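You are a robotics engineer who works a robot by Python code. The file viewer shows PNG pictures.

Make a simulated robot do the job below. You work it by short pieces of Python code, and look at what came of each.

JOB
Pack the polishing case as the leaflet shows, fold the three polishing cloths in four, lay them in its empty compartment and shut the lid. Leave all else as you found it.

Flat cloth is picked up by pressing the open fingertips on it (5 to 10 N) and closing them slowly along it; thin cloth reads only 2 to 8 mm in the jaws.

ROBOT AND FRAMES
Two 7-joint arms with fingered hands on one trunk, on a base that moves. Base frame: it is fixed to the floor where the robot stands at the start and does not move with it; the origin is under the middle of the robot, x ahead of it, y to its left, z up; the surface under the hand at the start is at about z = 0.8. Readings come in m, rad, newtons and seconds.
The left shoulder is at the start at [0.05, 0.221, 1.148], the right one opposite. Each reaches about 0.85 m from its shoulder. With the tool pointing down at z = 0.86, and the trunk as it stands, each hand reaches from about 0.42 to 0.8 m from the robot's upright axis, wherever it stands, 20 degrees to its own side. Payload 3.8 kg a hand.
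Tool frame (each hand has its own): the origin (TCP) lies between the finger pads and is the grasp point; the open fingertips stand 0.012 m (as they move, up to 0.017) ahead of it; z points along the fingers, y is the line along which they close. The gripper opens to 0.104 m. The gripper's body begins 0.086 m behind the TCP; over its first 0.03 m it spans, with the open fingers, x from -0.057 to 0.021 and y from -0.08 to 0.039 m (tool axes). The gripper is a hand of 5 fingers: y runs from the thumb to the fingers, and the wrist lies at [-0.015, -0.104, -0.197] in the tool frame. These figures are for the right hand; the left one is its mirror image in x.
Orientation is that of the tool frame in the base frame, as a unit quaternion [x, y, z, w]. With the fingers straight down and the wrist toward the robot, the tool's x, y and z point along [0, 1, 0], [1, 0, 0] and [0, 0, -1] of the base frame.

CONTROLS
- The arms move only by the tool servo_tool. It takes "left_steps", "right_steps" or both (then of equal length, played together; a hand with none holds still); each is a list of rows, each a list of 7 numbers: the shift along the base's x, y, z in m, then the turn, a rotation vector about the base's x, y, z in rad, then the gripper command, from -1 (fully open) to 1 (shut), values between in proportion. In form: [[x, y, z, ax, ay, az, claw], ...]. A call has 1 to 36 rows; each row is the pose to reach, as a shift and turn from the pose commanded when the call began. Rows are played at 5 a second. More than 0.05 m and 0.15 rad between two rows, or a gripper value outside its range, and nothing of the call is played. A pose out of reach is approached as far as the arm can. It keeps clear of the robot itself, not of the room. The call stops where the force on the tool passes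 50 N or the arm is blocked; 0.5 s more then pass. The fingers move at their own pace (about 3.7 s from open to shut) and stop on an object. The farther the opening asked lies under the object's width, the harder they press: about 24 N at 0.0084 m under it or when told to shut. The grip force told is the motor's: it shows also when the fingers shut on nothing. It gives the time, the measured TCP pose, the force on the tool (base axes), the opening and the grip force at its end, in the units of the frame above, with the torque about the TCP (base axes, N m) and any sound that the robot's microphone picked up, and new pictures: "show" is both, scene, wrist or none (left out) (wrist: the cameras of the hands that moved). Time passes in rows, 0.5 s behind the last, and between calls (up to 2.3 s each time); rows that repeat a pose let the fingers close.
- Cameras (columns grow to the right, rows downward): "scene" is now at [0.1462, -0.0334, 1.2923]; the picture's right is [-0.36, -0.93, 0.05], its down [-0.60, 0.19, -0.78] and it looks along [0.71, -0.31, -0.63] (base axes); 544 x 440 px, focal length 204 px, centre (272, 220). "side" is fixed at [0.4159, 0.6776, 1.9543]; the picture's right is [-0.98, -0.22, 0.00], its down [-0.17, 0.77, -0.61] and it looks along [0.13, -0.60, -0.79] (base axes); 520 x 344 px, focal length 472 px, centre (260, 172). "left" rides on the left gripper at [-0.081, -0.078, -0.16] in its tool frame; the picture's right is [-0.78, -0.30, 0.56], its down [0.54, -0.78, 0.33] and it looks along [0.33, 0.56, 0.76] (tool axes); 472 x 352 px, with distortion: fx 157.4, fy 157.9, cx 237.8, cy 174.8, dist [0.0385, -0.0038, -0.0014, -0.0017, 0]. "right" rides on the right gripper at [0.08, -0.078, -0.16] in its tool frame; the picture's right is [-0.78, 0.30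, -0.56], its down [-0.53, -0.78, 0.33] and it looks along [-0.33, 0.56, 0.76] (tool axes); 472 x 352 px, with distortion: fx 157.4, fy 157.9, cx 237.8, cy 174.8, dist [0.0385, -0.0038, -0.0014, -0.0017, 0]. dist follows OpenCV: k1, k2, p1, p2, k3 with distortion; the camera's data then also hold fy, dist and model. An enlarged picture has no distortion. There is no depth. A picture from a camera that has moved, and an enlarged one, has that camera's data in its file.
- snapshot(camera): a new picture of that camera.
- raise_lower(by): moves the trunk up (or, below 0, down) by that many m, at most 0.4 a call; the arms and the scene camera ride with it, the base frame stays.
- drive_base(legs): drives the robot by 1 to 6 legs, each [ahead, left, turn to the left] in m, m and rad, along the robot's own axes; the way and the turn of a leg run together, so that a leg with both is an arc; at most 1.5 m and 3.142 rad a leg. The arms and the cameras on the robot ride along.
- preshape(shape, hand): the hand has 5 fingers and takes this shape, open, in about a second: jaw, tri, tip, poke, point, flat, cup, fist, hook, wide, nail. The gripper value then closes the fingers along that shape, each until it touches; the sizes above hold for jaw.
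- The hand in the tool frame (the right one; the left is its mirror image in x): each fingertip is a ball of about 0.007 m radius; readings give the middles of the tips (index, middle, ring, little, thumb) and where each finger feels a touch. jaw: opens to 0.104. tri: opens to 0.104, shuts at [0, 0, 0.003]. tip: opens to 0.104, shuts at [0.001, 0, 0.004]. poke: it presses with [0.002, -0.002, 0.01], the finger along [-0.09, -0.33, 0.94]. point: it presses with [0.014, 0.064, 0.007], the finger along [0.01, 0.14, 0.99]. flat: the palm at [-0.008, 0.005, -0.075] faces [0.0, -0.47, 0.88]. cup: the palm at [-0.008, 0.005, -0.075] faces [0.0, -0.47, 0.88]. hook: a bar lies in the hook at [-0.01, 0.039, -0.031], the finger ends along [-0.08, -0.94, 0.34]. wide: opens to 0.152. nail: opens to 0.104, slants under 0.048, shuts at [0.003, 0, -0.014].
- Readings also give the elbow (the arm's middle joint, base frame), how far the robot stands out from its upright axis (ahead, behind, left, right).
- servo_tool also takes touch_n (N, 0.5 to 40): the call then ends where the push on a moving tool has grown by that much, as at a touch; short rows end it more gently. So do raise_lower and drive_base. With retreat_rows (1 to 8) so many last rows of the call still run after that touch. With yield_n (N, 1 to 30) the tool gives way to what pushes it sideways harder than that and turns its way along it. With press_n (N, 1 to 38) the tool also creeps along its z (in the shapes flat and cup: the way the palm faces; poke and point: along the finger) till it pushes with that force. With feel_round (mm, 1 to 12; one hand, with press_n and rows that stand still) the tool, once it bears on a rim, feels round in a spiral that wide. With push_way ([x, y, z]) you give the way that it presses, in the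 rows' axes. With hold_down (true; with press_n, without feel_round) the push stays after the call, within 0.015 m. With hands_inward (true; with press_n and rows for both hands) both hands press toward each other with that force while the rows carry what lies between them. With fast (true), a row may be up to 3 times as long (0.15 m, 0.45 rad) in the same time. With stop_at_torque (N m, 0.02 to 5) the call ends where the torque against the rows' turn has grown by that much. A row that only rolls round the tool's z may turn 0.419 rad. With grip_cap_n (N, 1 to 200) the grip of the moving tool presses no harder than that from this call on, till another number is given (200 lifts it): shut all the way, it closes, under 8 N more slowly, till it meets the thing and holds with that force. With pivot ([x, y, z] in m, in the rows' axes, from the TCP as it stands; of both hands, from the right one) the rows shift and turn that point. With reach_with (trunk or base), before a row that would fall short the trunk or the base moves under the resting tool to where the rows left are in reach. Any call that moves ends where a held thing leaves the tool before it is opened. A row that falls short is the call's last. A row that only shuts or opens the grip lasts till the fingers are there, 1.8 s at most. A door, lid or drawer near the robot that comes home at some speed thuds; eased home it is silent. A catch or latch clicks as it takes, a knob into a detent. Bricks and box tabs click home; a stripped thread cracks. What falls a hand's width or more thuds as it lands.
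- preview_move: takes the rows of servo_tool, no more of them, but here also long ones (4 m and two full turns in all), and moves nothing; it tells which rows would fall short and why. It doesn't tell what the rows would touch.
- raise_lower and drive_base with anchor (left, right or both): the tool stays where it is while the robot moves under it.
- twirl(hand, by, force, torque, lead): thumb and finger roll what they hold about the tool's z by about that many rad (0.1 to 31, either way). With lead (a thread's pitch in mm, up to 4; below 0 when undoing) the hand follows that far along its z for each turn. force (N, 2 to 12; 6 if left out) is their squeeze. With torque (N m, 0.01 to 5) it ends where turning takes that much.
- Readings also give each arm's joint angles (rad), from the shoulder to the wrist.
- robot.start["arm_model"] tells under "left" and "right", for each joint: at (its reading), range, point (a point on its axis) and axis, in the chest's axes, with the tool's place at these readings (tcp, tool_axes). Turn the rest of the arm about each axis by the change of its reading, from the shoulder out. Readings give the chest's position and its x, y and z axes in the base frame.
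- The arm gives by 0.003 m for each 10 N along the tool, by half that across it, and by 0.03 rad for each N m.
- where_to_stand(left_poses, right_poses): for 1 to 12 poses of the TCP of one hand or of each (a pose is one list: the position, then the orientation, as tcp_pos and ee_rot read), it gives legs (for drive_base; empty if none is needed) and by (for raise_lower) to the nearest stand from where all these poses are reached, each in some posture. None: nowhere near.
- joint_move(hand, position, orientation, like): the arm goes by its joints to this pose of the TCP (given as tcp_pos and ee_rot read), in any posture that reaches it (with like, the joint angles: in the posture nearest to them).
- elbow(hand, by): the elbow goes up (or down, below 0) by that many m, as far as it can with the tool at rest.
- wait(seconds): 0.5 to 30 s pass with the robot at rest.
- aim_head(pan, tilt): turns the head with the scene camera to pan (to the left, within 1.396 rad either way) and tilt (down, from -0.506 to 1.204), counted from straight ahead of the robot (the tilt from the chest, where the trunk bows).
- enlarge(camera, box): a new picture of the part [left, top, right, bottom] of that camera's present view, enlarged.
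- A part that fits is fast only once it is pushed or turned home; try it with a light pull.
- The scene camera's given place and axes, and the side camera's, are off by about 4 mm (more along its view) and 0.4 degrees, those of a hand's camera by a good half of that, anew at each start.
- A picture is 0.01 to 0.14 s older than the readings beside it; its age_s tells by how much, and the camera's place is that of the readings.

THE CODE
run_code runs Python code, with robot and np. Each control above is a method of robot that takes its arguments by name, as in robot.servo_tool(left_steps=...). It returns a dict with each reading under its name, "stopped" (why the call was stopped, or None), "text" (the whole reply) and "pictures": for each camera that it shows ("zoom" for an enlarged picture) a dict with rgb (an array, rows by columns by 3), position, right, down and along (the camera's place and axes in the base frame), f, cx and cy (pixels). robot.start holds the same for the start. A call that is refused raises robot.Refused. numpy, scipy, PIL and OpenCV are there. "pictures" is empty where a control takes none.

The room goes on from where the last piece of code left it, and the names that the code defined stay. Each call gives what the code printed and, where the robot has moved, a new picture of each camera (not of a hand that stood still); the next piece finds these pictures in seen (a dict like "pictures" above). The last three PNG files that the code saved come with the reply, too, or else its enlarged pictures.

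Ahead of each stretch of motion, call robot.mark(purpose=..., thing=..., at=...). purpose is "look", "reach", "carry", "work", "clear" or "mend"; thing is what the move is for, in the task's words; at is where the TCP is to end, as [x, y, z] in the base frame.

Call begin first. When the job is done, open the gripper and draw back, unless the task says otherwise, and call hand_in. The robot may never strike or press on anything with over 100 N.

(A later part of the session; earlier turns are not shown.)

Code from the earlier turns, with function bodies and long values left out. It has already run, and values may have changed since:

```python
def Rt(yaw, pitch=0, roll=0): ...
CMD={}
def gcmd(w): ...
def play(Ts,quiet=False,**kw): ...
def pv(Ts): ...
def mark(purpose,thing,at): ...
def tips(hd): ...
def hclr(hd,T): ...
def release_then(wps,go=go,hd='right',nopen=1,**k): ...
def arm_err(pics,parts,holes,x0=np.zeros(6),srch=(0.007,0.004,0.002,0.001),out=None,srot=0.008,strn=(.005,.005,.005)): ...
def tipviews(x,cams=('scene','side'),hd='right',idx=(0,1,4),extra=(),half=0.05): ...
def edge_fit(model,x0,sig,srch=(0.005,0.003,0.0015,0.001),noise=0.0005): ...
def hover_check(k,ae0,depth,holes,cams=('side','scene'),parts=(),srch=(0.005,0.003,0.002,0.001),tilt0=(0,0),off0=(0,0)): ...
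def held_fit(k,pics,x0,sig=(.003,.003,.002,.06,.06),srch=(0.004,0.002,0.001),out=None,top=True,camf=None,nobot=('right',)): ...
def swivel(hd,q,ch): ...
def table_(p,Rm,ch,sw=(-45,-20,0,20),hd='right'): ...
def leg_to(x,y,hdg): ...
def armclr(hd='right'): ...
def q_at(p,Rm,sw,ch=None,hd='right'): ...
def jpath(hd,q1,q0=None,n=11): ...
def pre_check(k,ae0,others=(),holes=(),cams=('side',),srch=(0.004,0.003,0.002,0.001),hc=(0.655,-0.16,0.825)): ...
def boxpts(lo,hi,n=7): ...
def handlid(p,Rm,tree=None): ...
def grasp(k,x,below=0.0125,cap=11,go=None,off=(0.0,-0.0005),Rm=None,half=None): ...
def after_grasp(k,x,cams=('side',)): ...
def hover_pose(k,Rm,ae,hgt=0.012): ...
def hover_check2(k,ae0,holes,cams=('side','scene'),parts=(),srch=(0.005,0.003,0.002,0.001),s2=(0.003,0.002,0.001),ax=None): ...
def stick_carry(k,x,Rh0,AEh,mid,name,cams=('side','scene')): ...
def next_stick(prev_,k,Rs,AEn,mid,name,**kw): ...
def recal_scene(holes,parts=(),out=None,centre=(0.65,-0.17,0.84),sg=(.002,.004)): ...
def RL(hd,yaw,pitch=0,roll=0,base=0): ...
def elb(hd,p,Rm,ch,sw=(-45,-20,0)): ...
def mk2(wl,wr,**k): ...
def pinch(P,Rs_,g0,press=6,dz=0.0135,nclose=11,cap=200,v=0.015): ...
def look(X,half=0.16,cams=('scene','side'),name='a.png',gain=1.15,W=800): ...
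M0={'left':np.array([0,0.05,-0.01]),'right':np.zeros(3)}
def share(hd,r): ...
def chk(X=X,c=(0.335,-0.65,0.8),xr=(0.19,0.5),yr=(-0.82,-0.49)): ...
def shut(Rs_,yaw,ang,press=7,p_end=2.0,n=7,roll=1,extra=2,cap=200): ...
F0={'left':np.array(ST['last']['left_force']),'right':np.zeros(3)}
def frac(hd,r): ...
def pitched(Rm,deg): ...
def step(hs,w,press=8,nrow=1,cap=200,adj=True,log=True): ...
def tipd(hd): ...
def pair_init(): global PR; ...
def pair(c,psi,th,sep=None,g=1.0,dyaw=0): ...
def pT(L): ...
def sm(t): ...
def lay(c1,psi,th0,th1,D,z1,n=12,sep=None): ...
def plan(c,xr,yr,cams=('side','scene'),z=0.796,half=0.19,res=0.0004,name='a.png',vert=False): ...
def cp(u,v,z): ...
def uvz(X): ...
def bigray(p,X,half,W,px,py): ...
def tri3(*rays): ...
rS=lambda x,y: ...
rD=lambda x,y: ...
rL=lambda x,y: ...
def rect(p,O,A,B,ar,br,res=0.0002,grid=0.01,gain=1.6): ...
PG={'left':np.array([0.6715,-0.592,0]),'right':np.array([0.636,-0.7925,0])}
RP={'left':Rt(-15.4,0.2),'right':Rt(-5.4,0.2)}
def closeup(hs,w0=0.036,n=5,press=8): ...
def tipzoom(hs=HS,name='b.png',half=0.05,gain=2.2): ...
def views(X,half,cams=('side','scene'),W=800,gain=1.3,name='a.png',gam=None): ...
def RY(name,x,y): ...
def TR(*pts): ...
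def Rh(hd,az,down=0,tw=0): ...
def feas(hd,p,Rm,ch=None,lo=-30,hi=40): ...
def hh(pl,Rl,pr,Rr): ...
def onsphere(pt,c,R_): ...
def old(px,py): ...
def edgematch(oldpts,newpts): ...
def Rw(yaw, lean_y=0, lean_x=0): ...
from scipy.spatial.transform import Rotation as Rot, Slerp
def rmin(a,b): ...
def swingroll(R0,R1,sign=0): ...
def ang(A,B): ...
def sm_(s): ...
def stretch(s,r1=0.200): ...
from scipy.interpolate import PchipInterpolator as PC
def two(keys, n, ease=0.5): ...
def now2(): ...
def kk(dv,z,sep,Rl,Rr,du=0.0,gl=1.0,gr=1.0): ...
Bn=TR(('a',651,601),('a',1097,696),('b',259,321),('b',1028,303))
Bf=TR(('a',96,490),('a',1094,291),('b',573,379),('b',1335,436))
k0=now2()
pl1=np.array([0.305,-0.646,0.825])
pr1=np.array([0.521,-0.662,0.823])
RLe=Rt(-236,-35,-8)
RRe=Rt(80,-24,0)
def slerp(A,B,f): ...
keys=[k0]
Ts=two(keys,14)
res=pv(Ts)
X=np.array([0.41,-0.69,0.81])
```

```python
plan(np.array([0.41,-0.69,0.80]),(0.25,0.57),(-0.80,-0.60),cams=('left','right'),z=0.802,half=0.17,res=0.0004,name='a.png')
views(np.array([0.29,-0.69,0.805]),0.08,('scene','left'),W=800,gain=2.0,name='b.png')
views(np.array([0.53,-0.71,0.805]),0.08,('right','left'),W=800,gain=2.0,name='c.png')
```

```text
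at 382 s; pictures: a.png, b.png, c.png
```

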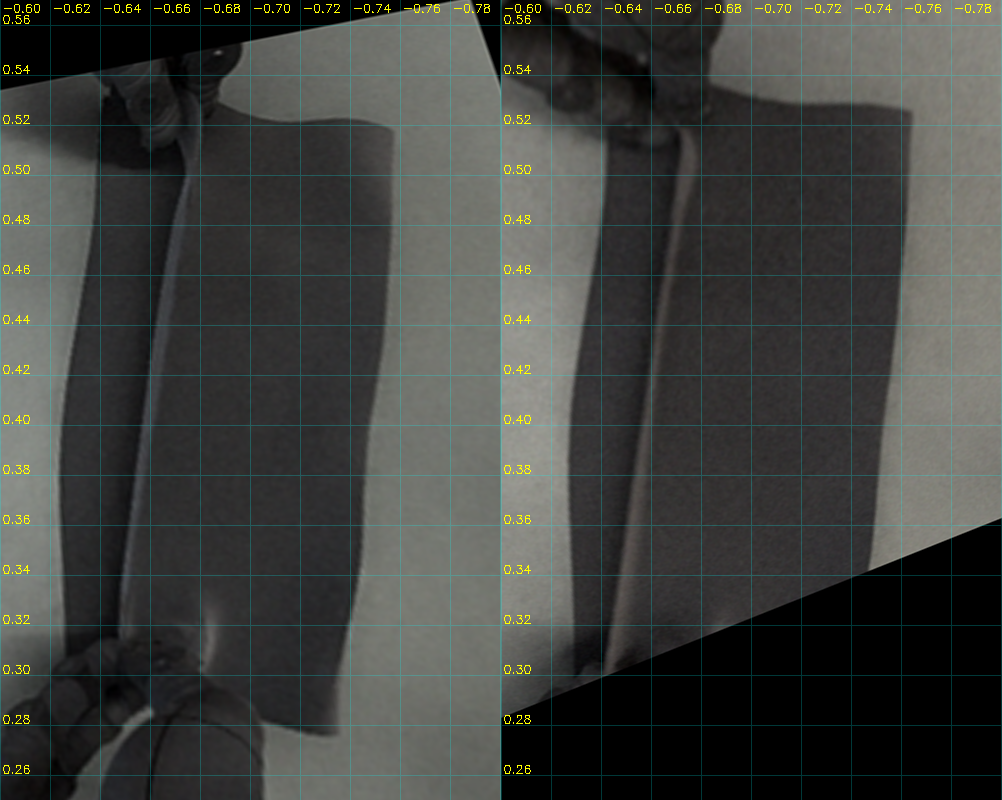

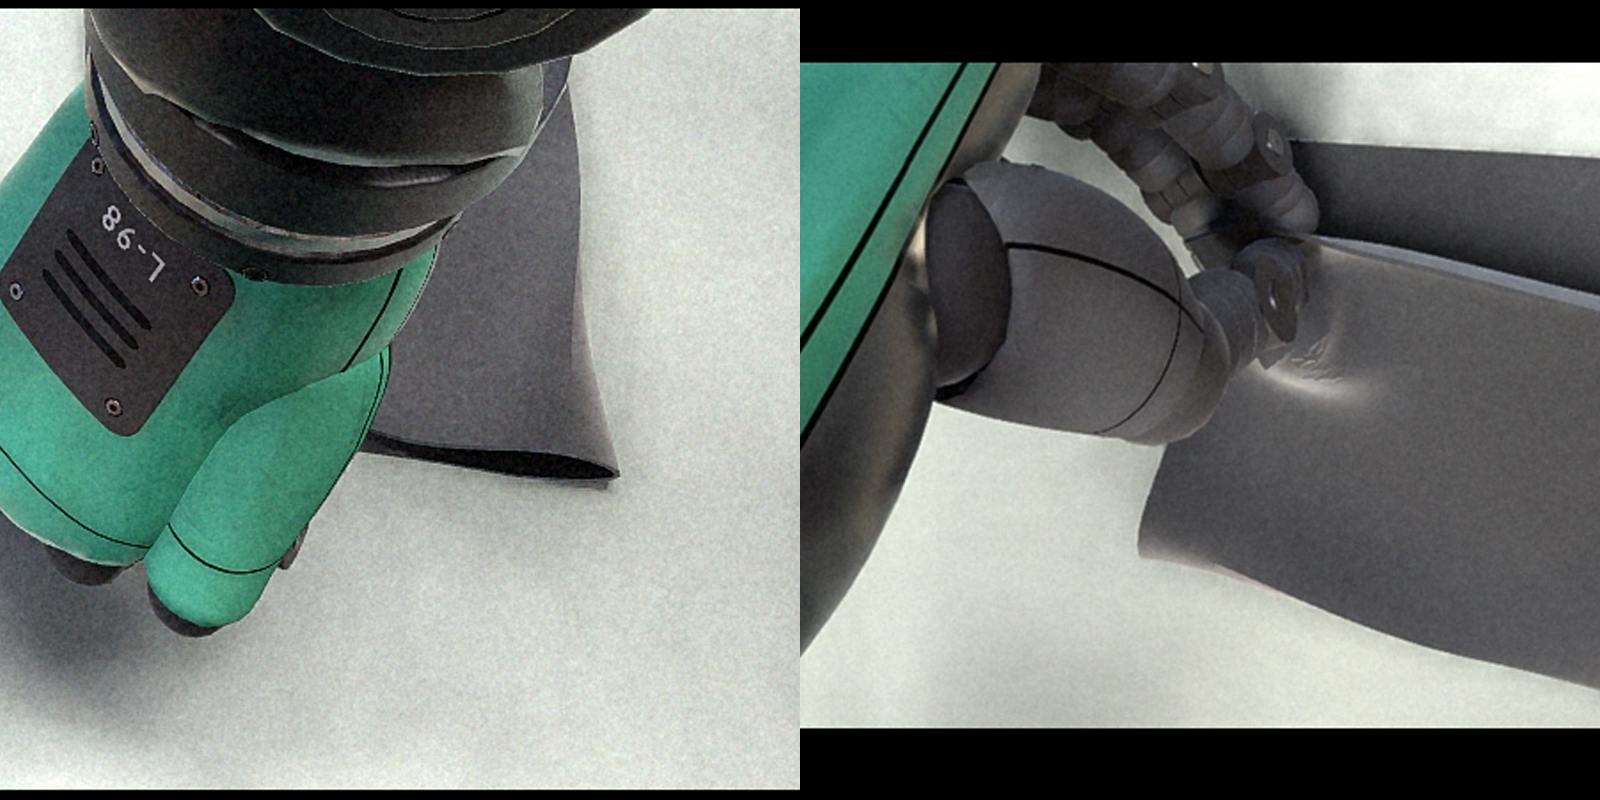

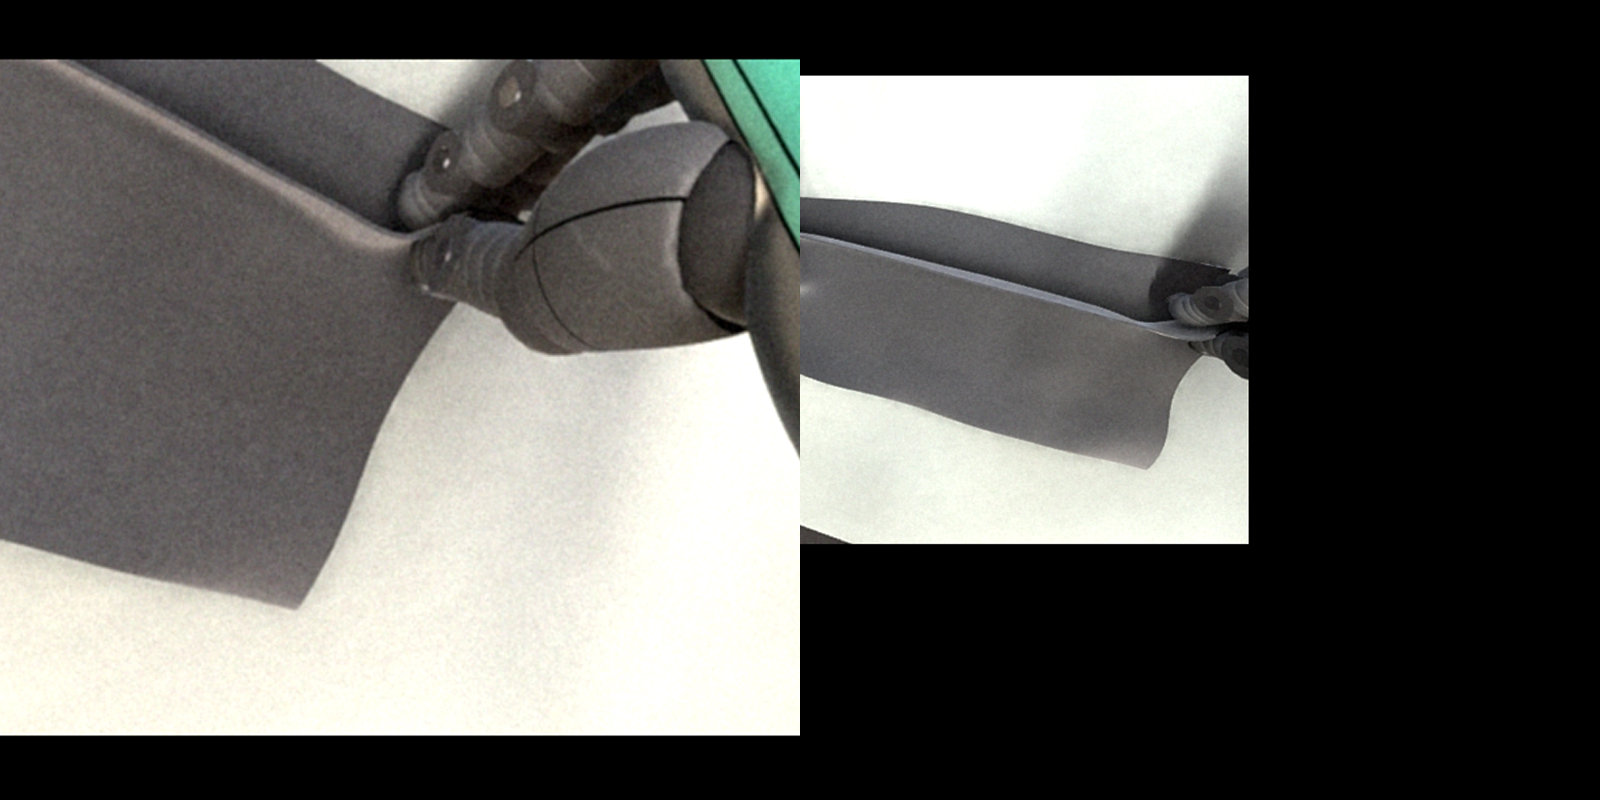

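```python
k0=now2(); g2=gcmd(0.02); g36=gcmd(0.036)
pl,pr=k0[0],k0[3]
Rl2=Rt(-4.5,0,0); fl,sw_,ph_=swingroll(k0[1],Rl2,-1); print(sw_,ph_)
Rr2=Rt(62,22,0)
L=[(pl,k0[1],g2),(pl,k0[1],g2),(pl+[-0.003,0.008,0.003],k0[1],g2),(pl+[-0.006,0.02,0.012],k0[1],g2),(pl+[-0.008,0.028,0.028],k0[1],g2)]
Rr=[(pr,k0[4],g2),(pr,k0[4],g2),(pr+[0,0.008,0.003],k0[4],g2),(pr+[0.001,0.02,0.012],k0[4],g2),(pr+[0.002,0.028,0.028],k0[4],g2)]
n=31
hov=np.array([0.403,-0.684,0.885]); park=np.array([0.565,-0.80,0.96])
spl=PC([0,0.15,0.55,1],[L[-1][0],pl+[0,0.03,0.07],[0.36,-0.635,0.915],hov]); spr=PC([0,0.12,0.45,1],[Rr[-1][0],pr+[0.01,0.015,0.085],park,park])
for i in range(1,n+1):
    s=i/n
    L.append((spl(s),fl(s),g2+(g36-g2)*min(1,s*3))); Rr.append((spr(s),slerp(k0[4],Rr2,sm_(min(1,s/0.45))),g2))
print('min hh',min(hh(a[0],a[1],b[0],b[1]) for a,b in zip(L,Rr)), 'max rot',max(ang(L[i][1],L[i+1][1]) for i in range(len(L)-1)))
Ts={'left':L,'right':Rr}
print(pv(Ts))
```

```text
33.82523845703817 -228.6945210485298
min hh 0.0713550472233972 max rot 7.457388460681228
left hand would fall short: row 30, 31, 32, 33, 34, 35, 36 (row 30: joint 7 at its end (1 is at the shoulder); short by 0.002 m and 2.601 rad; another posture of the arm reaches the last pose; with reach_with the robot looks for a place from which the rows are in reach)
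at 382 s; pictures: scene, side
```

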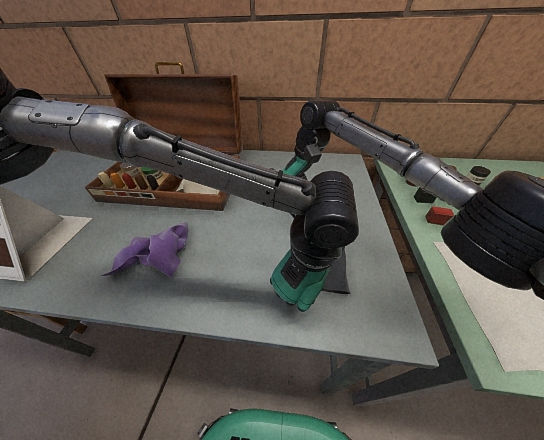

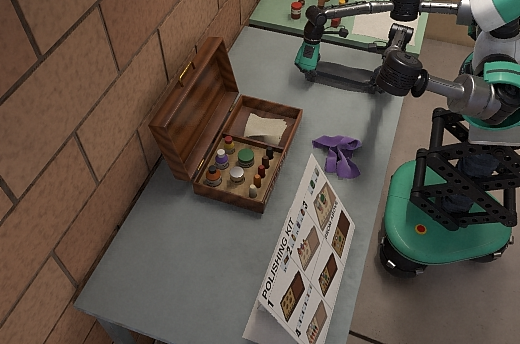

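```python
T1={'left':L[:21],'right':Rr[:21]}
res=pv(T1); print(res)
if 'every row' in res:
    mark('clear','grey polishing cloth',L[20][0])
    r=play(T1)
plan(np.array([0.41,-0.69,0.80]),(0.25,0.57),(-0.80,-0.58),cams=('side','scene','right'),z=0.800,half=0.17,res=0.0004,name='a.png')
X=np.array([0.41,-0.69,0.81])
views(X,0.16,('side','scene'),W=800,gain=1.5,name='b.png')
```

```text
every row is in reach
t 387.5 stopped: None
  left [ 0.3567 -0.6335  0.915 ] ypr [-96.9  44.3  26.4] F [0.6, 0.1, -0.7] w 0.0359 gf 0.0 q [2.4, 0.22, -1.91, 1.87, 1.69, -1.3, -0.32] elb [0.2469, -0.3621, 1.209]
  right [ 0.5654 -0.8002  0.9599] ypr [ 61.6 -22.2  -0.1] F [-0.8, 0.4, -0.2] w 0.0211 gf 0.0 q [1.52, 0.64, -0.84, 1.09, 1.86, -1.23, -0.88] elb [0.1847, -0.992, 1.0049]
  | left joints allow a turn about the tool's z of: [1.745, -2.443]
  | right joints allow a turn about the tool's z of: [3.142, -0.524]
at 388 s; pictures: scene, right, left, side, a.png, b.png
```

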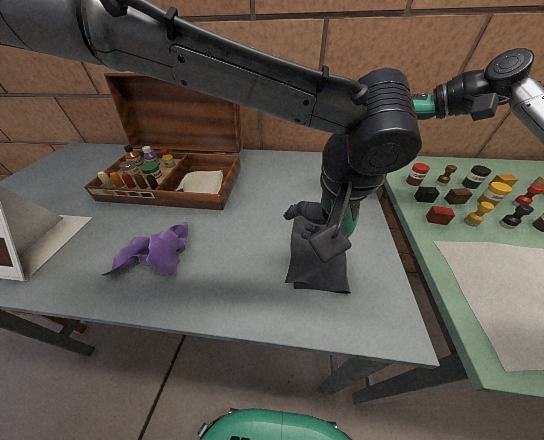

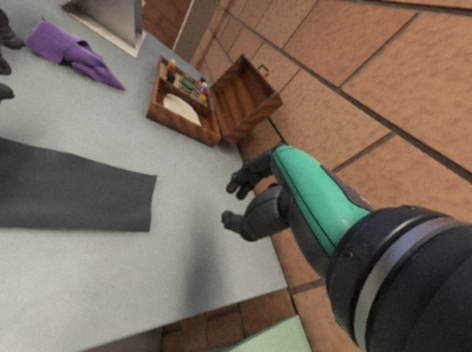

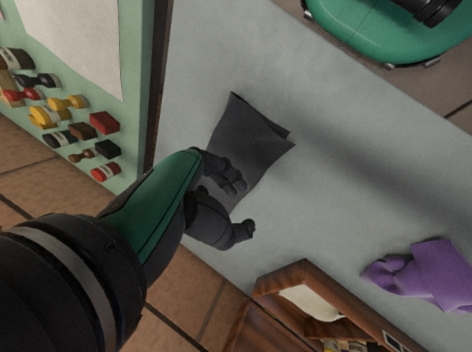

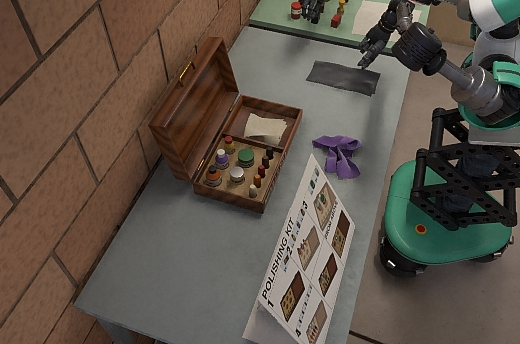

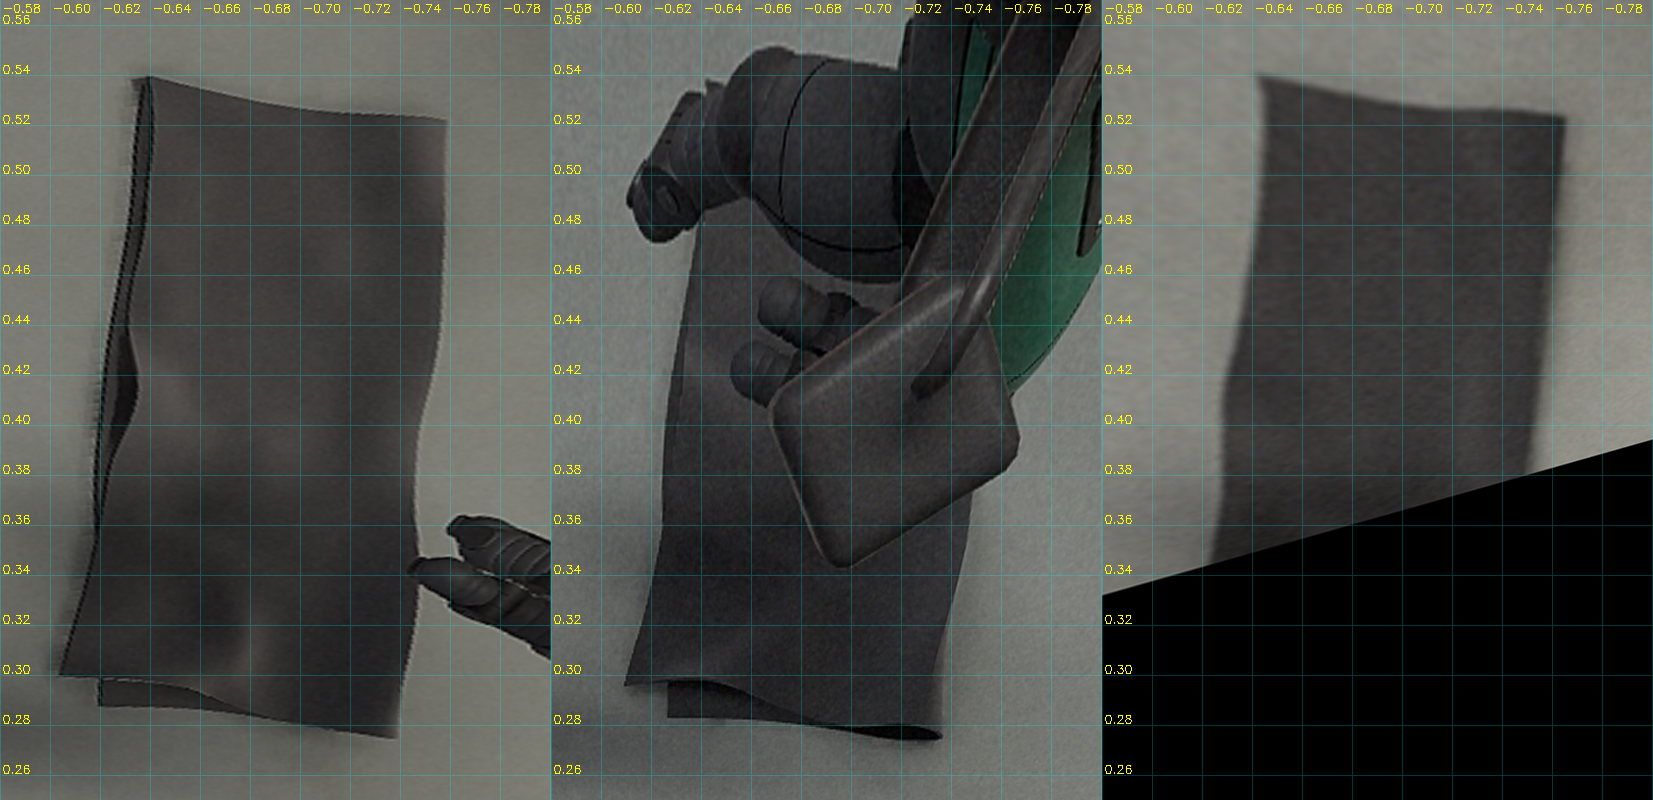

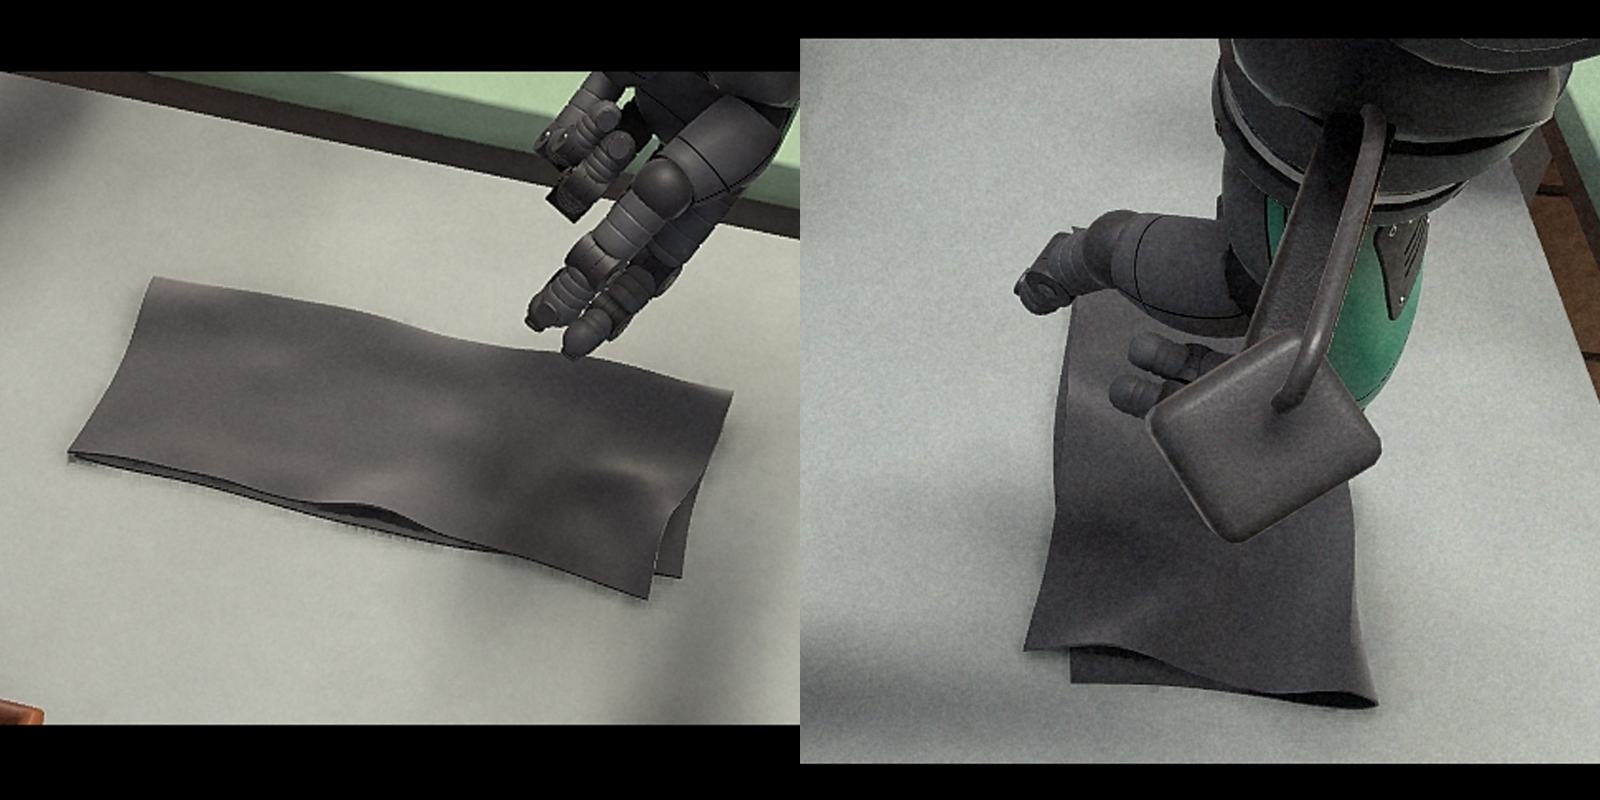

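```python
import dis, io, contextlib
def short(f):
    out=[]
    for i in dis.get_instructions(f):
        if i.opname in('RESUME','PRECALL','CACHE','PUSH_NULL','COPY_FREE_VARS','MAKE_CELL'): continue
        a=i.argrepr
        if i.opname.startswith('LOAD'): out.append(a if a else str(i.argval))
        elif i.opname.startswith('STORE'): out.append('->'+a+';\n')
        elif i.opname=='BINARY_OP' or i.opname=='COMPARE_OP': out.append(a)
        elif i.opname=='BINARY_SUBSCR': out.append('[]')
        elif i.opname.startswith('CALL'): out.append('()')
        else: out.append(i.opname.lower()[:10]+(' '+a if i.opname=='KW_NAMES' else ''))
    print(f.__name__,':',' '.join(out))
    for c in f.__code__.co_consts:
        if hasattr(c,'co_code'):
            print('   sub',c.co_name,' '.join((i.argrepr or i.opname.lower()[:6]) for i in dis.get_instructions(c) if i.opname not in('RESUME','PRECALL','CACHE','PUSH_NULL','COPY_FREE_VARS')))
short(step); short(closeup); short(frac)
print(M0,F0,RP,PG)
```

```text
step : w 0 bool(>) pop_jump_i gcmd + NULL w () jump_forwa 1.0 ->g;
 play + NULL hs get_iter hd swap build_map swap get_iter for_iter ->hd, hd;
 CMD hd [] 0 [] RP hd [] g build_tupl build_list nrow * map_add jump_backw end_for pop_top swap ->hd;
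 press True cap True ('press_n', 'hold_down', 'grip_cap_n', 'quiet') () ->r;
 hs get_iter extended_a for_iter ->hd;
 frac + NULL hd, r () unpack_seq ->f, Fz;
 np array + NULL|self r, hd '_fingertips' + [] () ->tp;
 log to_bool pop_jump_i print + NULL hd 'w %.4f' r, hd '_grip_width' + [] % 'on fingers %.2f' f % 'Fz %.1f' Fz % 'z %.4f' meas + NULL hd () 0 [] 2 [] % 'pitch %.2f' np degrees + NULL|self np arcsin + NULL|self RP hd [] (2, 1) [] () () % 'tips y' tp build_list (0, 1, 4) list_exten 1 build_tupl [] 'z' tp build_list (0, 1, 4) list_exten 2 build_tupl [] 'gf' r, hd '_grip_force' + [] r 'stopped' [] () pop_top adj to_bool pop_jump_i jump_backw Fz 2 bool(>) pop_jump_i jump_backw pitched + NULL RP hd [] float + NULL np clip + NULL|self f 0.5 - -0.5 0.5 () () 1.3 * () RP hd ->;
 extended_a jump_backw end_for pop_top r return_val swap pop_top swap ->hd;
 reraise
closeup : gcmd + NULL w0 () build_list list + NULL np linspace + NULL|self gcmd + NULL w0 () 1 n 1 + () 1 None binary_sli () + 1.0 1.0 build_list + ->G;
 play + NULL hs get_iter hd g swap build_map swap get_iter for_iter ->hd, hd;
 G get_iter g swap build_list swap get_iter for_iter ->g;
 CMD hd [] 0 [] RP hd [] g build_tupl list_appen jump_backw end_for pop_top swap ->g;
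 map_add jump_backw end_for pop_top swap ->g;
 ->hd;
 press 200 True ('press_n', 'grip_cap_n', 'quiet') () ->r;
 hs get_iter for_iter ->hd;
 print + NULL hd 'w' r, hd '_grip_width' + [] 'gf' r, hd '_grip_force' + [] 'd' tipd + NULL hd () 'F' r, hd '_force' + [] np array + NULL|self r, hd '_fingertips' + [] () build_list (0, 1, 4) list_exten [] tolist + NULL|self () r 'stopped' [] () pop_top jump_backw end_for pop_top r return_val swap pop_top swap ->g;
 reraise swap pop_top swap ->g;
 ->hd;
 reraise
frac : meas + NULL hd () unpack_seq ->p, Rm;
 np array + NULL|self r, hd '_moment' + [] () M0 hd [] - ->M;
 np array + NULL|self r, hd '_force' + [] () F0 hd [] - ->F;
 np array + NULL|self r, hd '_fingertips' + [] () ->tp;
 M np cross + NULL|self build_list (0, 0, -0.011) list_exten F () - ->M;
 np cross + NULL|self build_list (0, 0, 1) list_exten M () max + NULL F 2 [] 0.5 () / ->c;
 tp (4, 1) [] ->yt, tp;
 None 2 build_slic 1 build_tupl [] mean + NULL|self () ->yf;
 float + NULL c, Rm None None build_slic 1 build_tupl [] @ yt - yf, yt - / () float + NULL F 2 [] () build_tupl return_val
{'left': array([ 0.04,  0.07, -0.04]), 'right': array([-0.08,  0.03, -0.04])} {'left': array([ 0.5, -0.2,  0.1]), 'right': array([0.2, 0.5, 0.1])} {'left': array([[ 0.9945, -0.1045,  0.0001],
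       [-0.1045, -0.9945,  0.0014],
       [ 0.    , -0.0014, -1.    ]]), 'right': array([[ 0.0941,  0.9956, -0.0016],
       [ 0.9956, -0.0941,  0.0002],
       [ 0.    , -0.0016, -1.    ]])} {'left': array([ 0.5415, -0.6645,  0.    ]), 'right': array([ 0.636 , -0.7925,  0.    ])}
at 388 s; pictures: none, as the robot has not moved
```

```python
pc=np.array([0.4055,-0.688,0.0]); Rp=pitched(Rt(-7.3,0,0),0.2)
p0,R0=CMD['left'][0].copy(),CMD['left'][1].copy()
fl,sw_,ph_=swingroll(R0,Rp,-1); print(sw_,ph_)
n=19
spl=PC([0,0.45,0.8,1],[p0,[0.395,-0.675,0.895],pc+[0,0,0.85],pc+[0,0,0.828]])
L=[]
for i in range(1,n+1):
    s=i/n; L.append((spl(s),fl(min(1,i/16)),g36))
L+= [L[-1]]*2
print(min(hh(a[0],a[1],CMD['right'][0],CMD['right'][1]) for a in L))
res=pv({'left':L}); print(res)
if 'every row' in res:
    mark('reach','grey polishing cloth: middle of the folded strip',pc+[0,0,0.812])
    r=play({'left':L})
    M0['left']=np.array(r['left_moment']); F0['left']=np.array(r['left_force']); RP['left']=Rp
print(tips('left'))
views(np.array([0.405,-0.687,0.81]),0.09,('side','left'),W=800,gain=1.8,name='a.png')
```

```text
16.912189516320822 -108.18986269218843
0.12534132176736487
every row is in reach
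t 391.8 stopped: None
  left [ 0.4061 -0.6888  0.8282] ypr [ 88.3  30.5 -41.7] F [0.5, 0.0, 0.1] w 0.0359 gf 0.1 q [2.22, 0.21, -2.04, 1.84, 1.16, -1.14, 1.75] elb [0.2701, -0.3642, 1.161]
  | left joints allow a turn about the tool's z of: [3.142, -2.094]
[[ 0.4286 -0.7006  0.8236]
 [ 0.4324 -0.6835  0.8244]
 [ 0.4011 -0.6637  0.8847]
 [ 0.4026 -0.651   0.889 ]
 [ 0.3809 -0.6842  0.8251]]
at 392 s; pictures: scene, left, side, a.png
```

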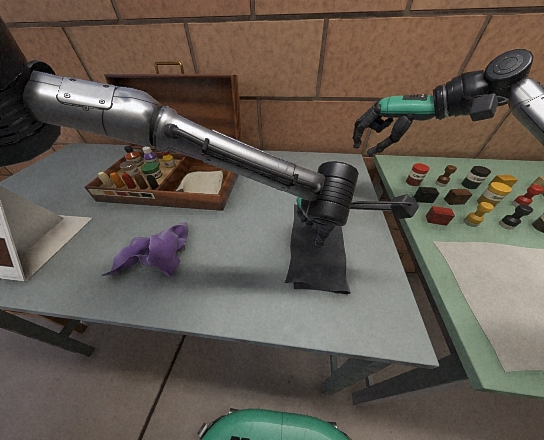

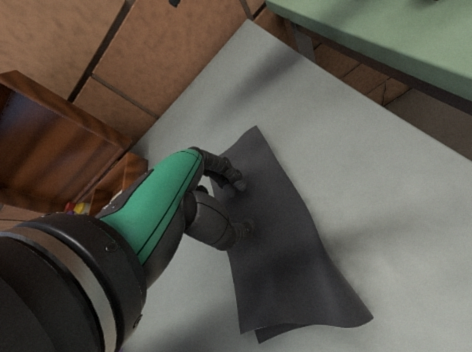

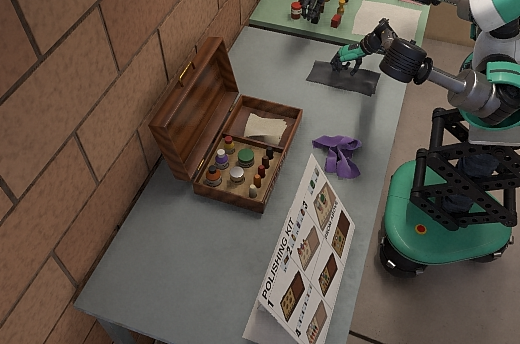

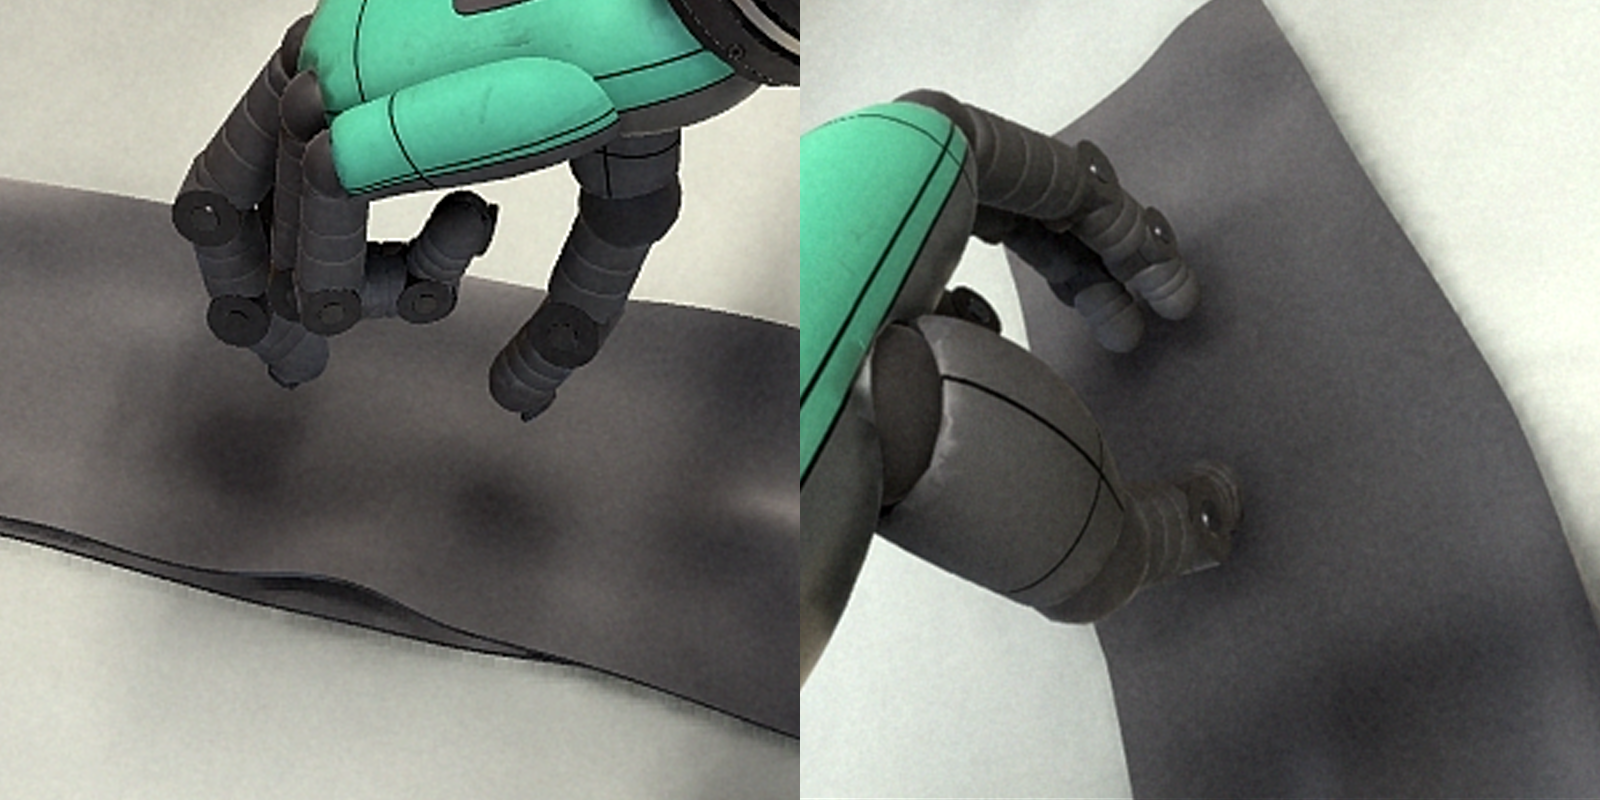

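```python
import types
def gl_names(code):
    s={i.argval for i in dis.get_instructions(code) if i.opname=='LOAD_GLOBAL'}
    for c in code.co_consts:
        if hasattr(c,'co_code'): s|=gl_names(c)
    return s
use={}
for n_,f_ in list(globals().items()):
    if isinstance(f_,types.FunctionType) and f_.__globals__ is globals():
        for g_ in gl_names(f_.__code__): use.setdefault(g_,[]).append(n_)
mine='L Rr T ch X keys hov park fl fr n N pc Rp p0 R0 c0 k0 ang two kk slerp stretch short PC rmin d0 r0 g2 g36 NL Ra TL TRr Bn Bf am js f R1 RL0 RL1 RR0 RR1 U3 V3 Z3 sm_ fT pl pr spl spr s o d t p z res Ts T1 Slerp Rot now2 hd i k x y yaw pitch r'.split()
for m_ in mine:
    if m_ in use: print(m_,use[m_])
R0=np.array([[0,1,0],[1,0,0],[0,0,-1.]])
print(np.round(Rt(-7.3,0,0),3)); print(np.round(CMD['left'][1],3))
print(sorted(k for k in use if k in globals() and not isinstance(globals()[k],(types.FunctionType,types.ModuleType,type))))
```

```text
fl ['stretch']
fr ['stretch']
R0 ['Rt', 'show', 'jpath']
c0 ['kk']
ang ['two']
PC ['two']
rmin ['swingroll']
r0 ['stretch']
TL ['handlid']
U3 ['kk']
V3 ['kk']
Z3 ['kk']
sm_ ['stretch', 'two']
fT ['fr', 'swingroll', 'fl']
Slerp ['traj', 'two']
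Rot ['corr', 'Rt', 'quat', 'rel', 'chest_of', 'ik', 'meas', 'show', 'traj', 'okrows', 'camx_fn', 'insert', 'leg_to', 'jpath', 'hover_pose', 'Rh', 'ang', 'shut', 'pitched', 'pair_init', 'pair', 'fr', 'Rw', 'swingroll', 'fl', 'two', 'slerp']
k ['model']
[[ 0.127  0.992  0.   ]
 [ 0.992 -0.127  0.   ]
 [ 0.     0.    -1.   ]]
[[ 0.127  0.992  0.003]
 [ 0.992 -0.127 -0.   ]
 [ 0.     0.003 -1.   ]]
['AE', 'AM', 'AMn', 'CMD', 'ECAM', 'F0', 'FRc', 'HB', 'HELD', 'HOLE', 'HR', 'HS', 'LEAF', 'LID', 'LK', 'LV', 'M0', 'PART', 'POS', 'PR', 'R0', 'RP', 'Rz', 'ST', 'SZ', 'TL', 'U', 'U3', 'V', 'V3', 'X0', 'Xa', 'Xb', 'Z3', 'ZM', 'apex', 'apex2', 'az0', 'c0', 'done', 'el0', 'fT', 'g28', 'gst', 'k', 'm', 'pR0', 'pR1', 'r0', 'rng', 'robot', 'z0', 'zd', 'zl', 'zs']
at 392 s; pictures: none, as the robot has not moved
```

```python
short(handlid)
mark('work','grey polishing cloth: pinch its middle for the second fold',pc+[0,0,0.808])
r=play({'left':[(pc+[0,0,0.818],Rp,g36),(pc+[0,0,0.8135],Rp,g36)]},quiet=True)
r=step(['left'],0.036,nrow=3,cap=14)
def closeup2(hs,w0=0.036,n=5,press=8,cap=14,extra=2):
    G=[gcmd(w0)]+list(np.linspace(gcmd(w0),1,n+1)[1:])+[1.0]*extra
    r=play({hd:[(CMD[hd][0],RP[hd],g) for g in G] for hd in hs},press_n=press,grip_cap_n=cap,quiet=True)
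    for hd in hs: print(hd,'w',r[hd+'_grip_width'],'gf',r[hd+'_grip_force'],'d',tipd(hd),'F',r[hd+'_force'],r[hd+'_tcp_pos'],np.array(r[hd+'_fingertips'])[[0,1,4]].tolist(),r['stopped'])
    return r
print(CMD['left'][0])
```

```text
handlid : tree copy to_bool pop_jump_i pop_top TL ->tree;
 handpts + NULL 'right' p, Rm () None 2 binary_sli ->hp_;
 round + NULL min + NULL tree query + NULL|self p HB Rm T @ + () 0 [] min + NULL|self () tree query + NULL|self hp_ None None build_slic None 3 build_slic build_tupl [] () 0 [] hp_ None None build_slic 3 build_tupl [] - min + NULL|self () () 3 () return_val
left w 0.0370 on fingers 0.21 Fz 8.8 z 0.8077 pitch 0.20 tips y [ 0.0238  0.0254 -0.0264] z [0.0046 0.004  0.0033] gf 0.1 None
[ 0.4065 -0.689   0.8077]
at 394 s; pictures: scene, left, side
```

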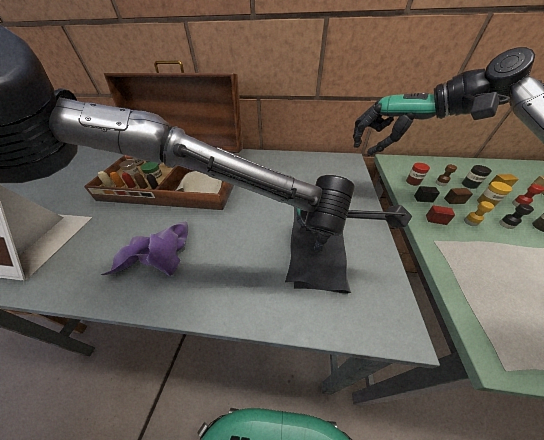

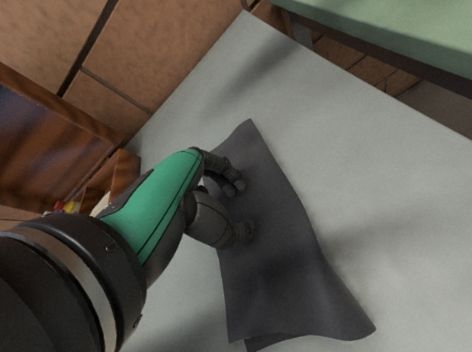

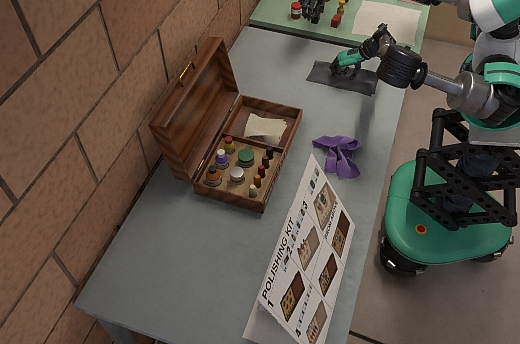

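```python
r=closeup2(['left'])
views(np.array([0.405,-0.687,0.81]),0.09,('side','left'),W=800,gain=1.8,name='a.png')
views(np.array([0.405,-0.687,0.81]),0.14,('scene','right'),W=800,gain=1.8,name='b.png')
```

```text
left w 0.0073 gf 14.6 d [0.0159 0.0187] F [2.4, 0.2, 9.3] [0.4084, -0.6889, 0.807] [[-0.0087, 0.0081, 0.0034], [0.0096, 0.0088, 0.0033], [-0.0017, -0.0059, 0.0006]] None
at 397 s; pictures: scene, left, side, a.png, b.png
```

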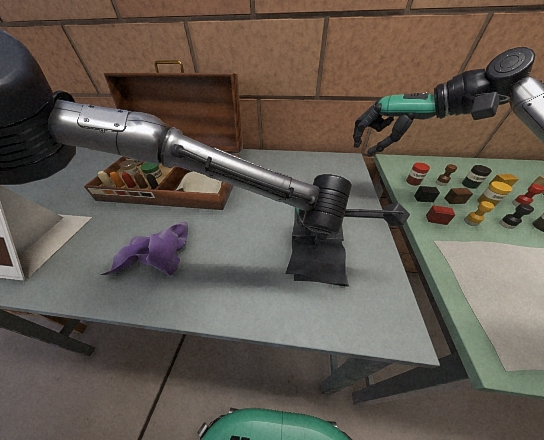

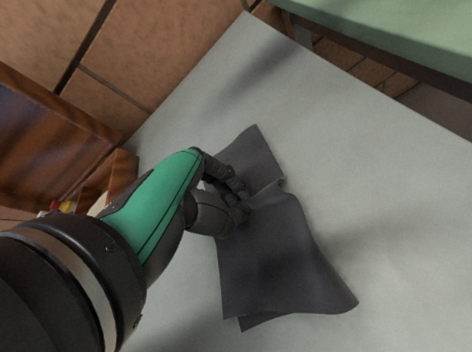

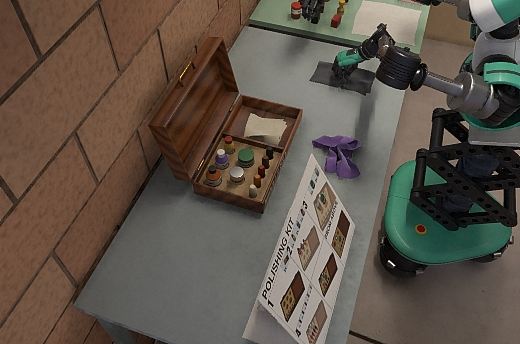

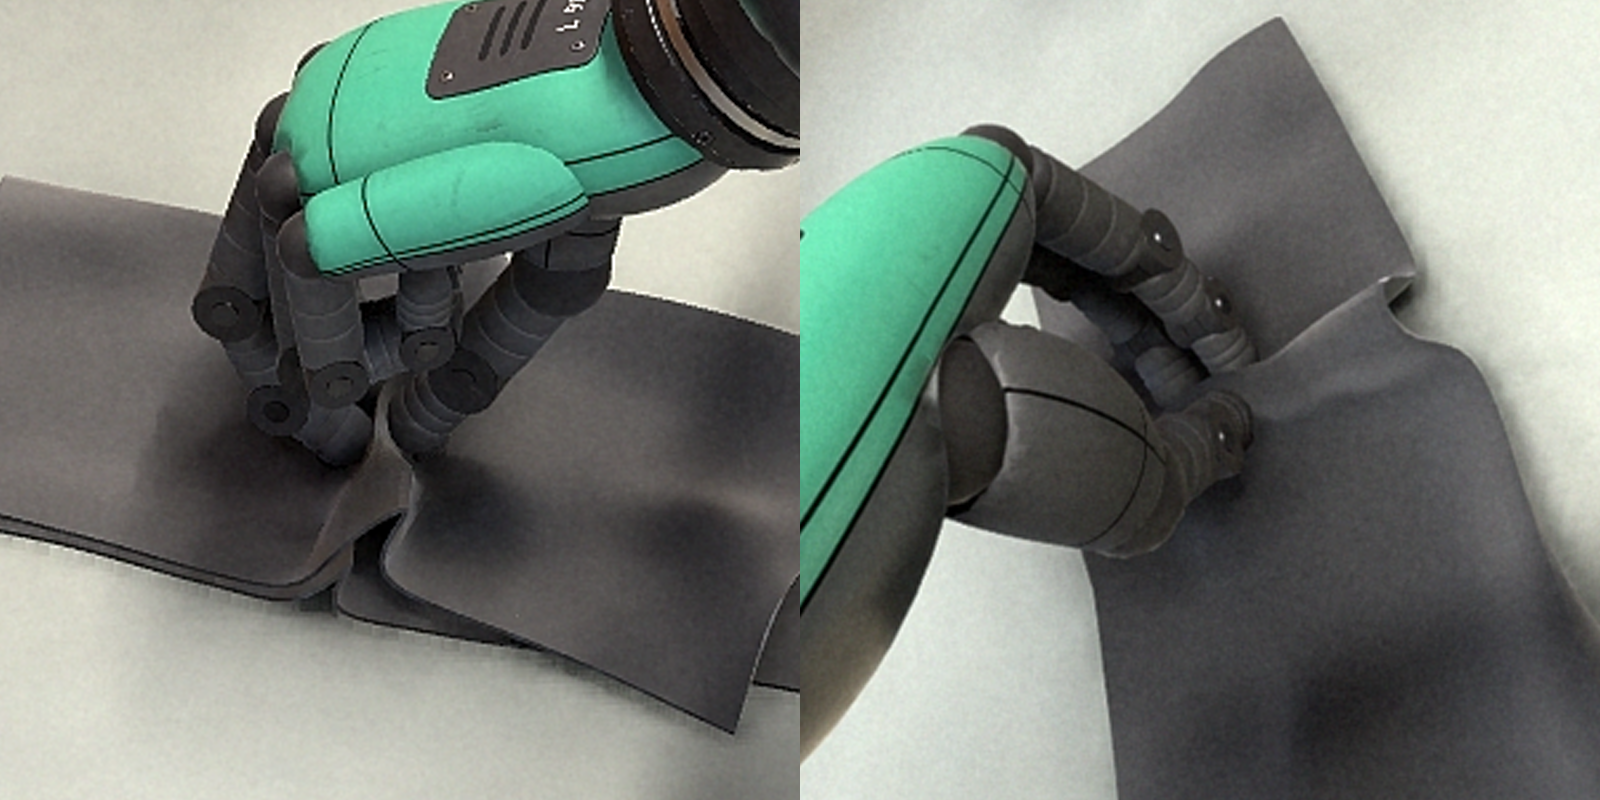

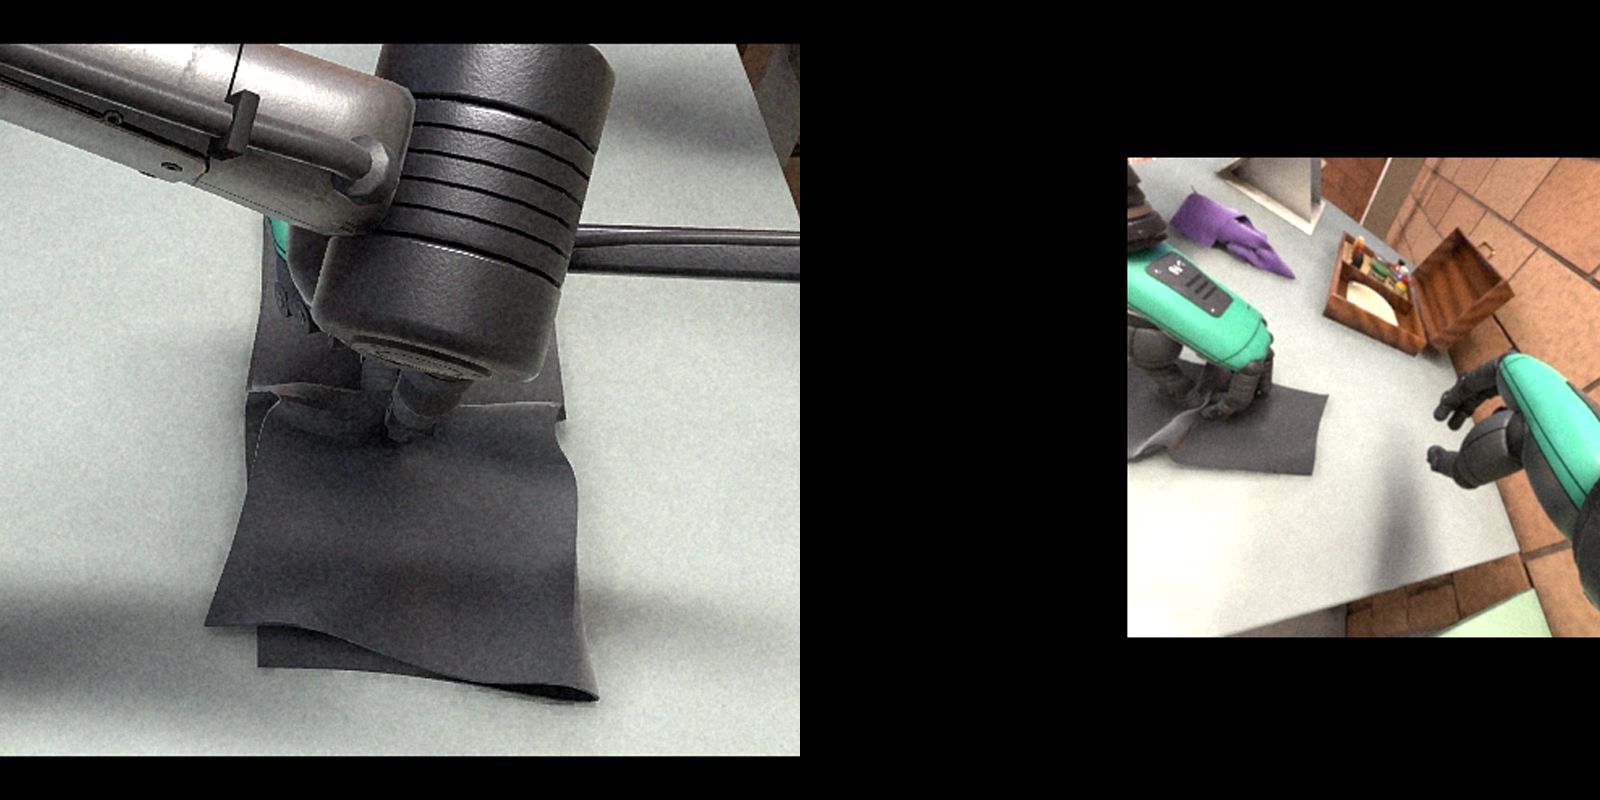

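```python
def onz(p,z=0.797):
    o,d=RY(*p); return o+(z-o[2])/d[2]*d
E={k_:onz(v_) for k_,v_ in dict(bn=('b',258,666),tn=('b',205,626),fn=('b',598,699),bf=('b',1327,395),ff=('b',1313,474)).items()}
for k_ in E: print(k_,np.round(E[k_],3))
print(np.round(onz(('a',1281,17)),3), np.round(onz(('a',735,733)),3),np.round(onz(('a',753,684)),3))
print(tips('left'))
near=(E['bn']*0.5+E['tn']*0.5+E['fn'])/2; far=(E['bf']+E['ff'])/2
print(near,far,(near+far)/2)
```

```text
Traceback (most recent call last):
  File "code185", line 3, in <module>
    E={k_:onz(v_) for k_,v_ in dict(bn=('b',258,666),tn=('b',205,626),fn=('b',598,699),bf=('b',1327,395),ff=('b',1313,474)).items()}
          ~~~^^^^
  File "code185", line 2, in onz
    o,d=RY(*p); return o+(z-o[2])/d[2]*d
        ~~^^^^
  File "code139", line 10, in RY
    i=int(x//800); z,X,half,W=LV[name,i]; return bigray(z,X,half,W,x-800*i,y)
                                                 ~~~~~~^^^^^^^^^^^^^^^^^^^^^^
  File "code118", line 5, in bigray
    a=onz(c,uu,vv,0.8); o=np.array(c['position']); d=np.array(a)-o; return o,d/np.linalg.norm(d)
TypeError: onz() takes from 1 to 2 positional arguments but 4 were given
at 397 s; pictures: none, as the robot has not moved
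```

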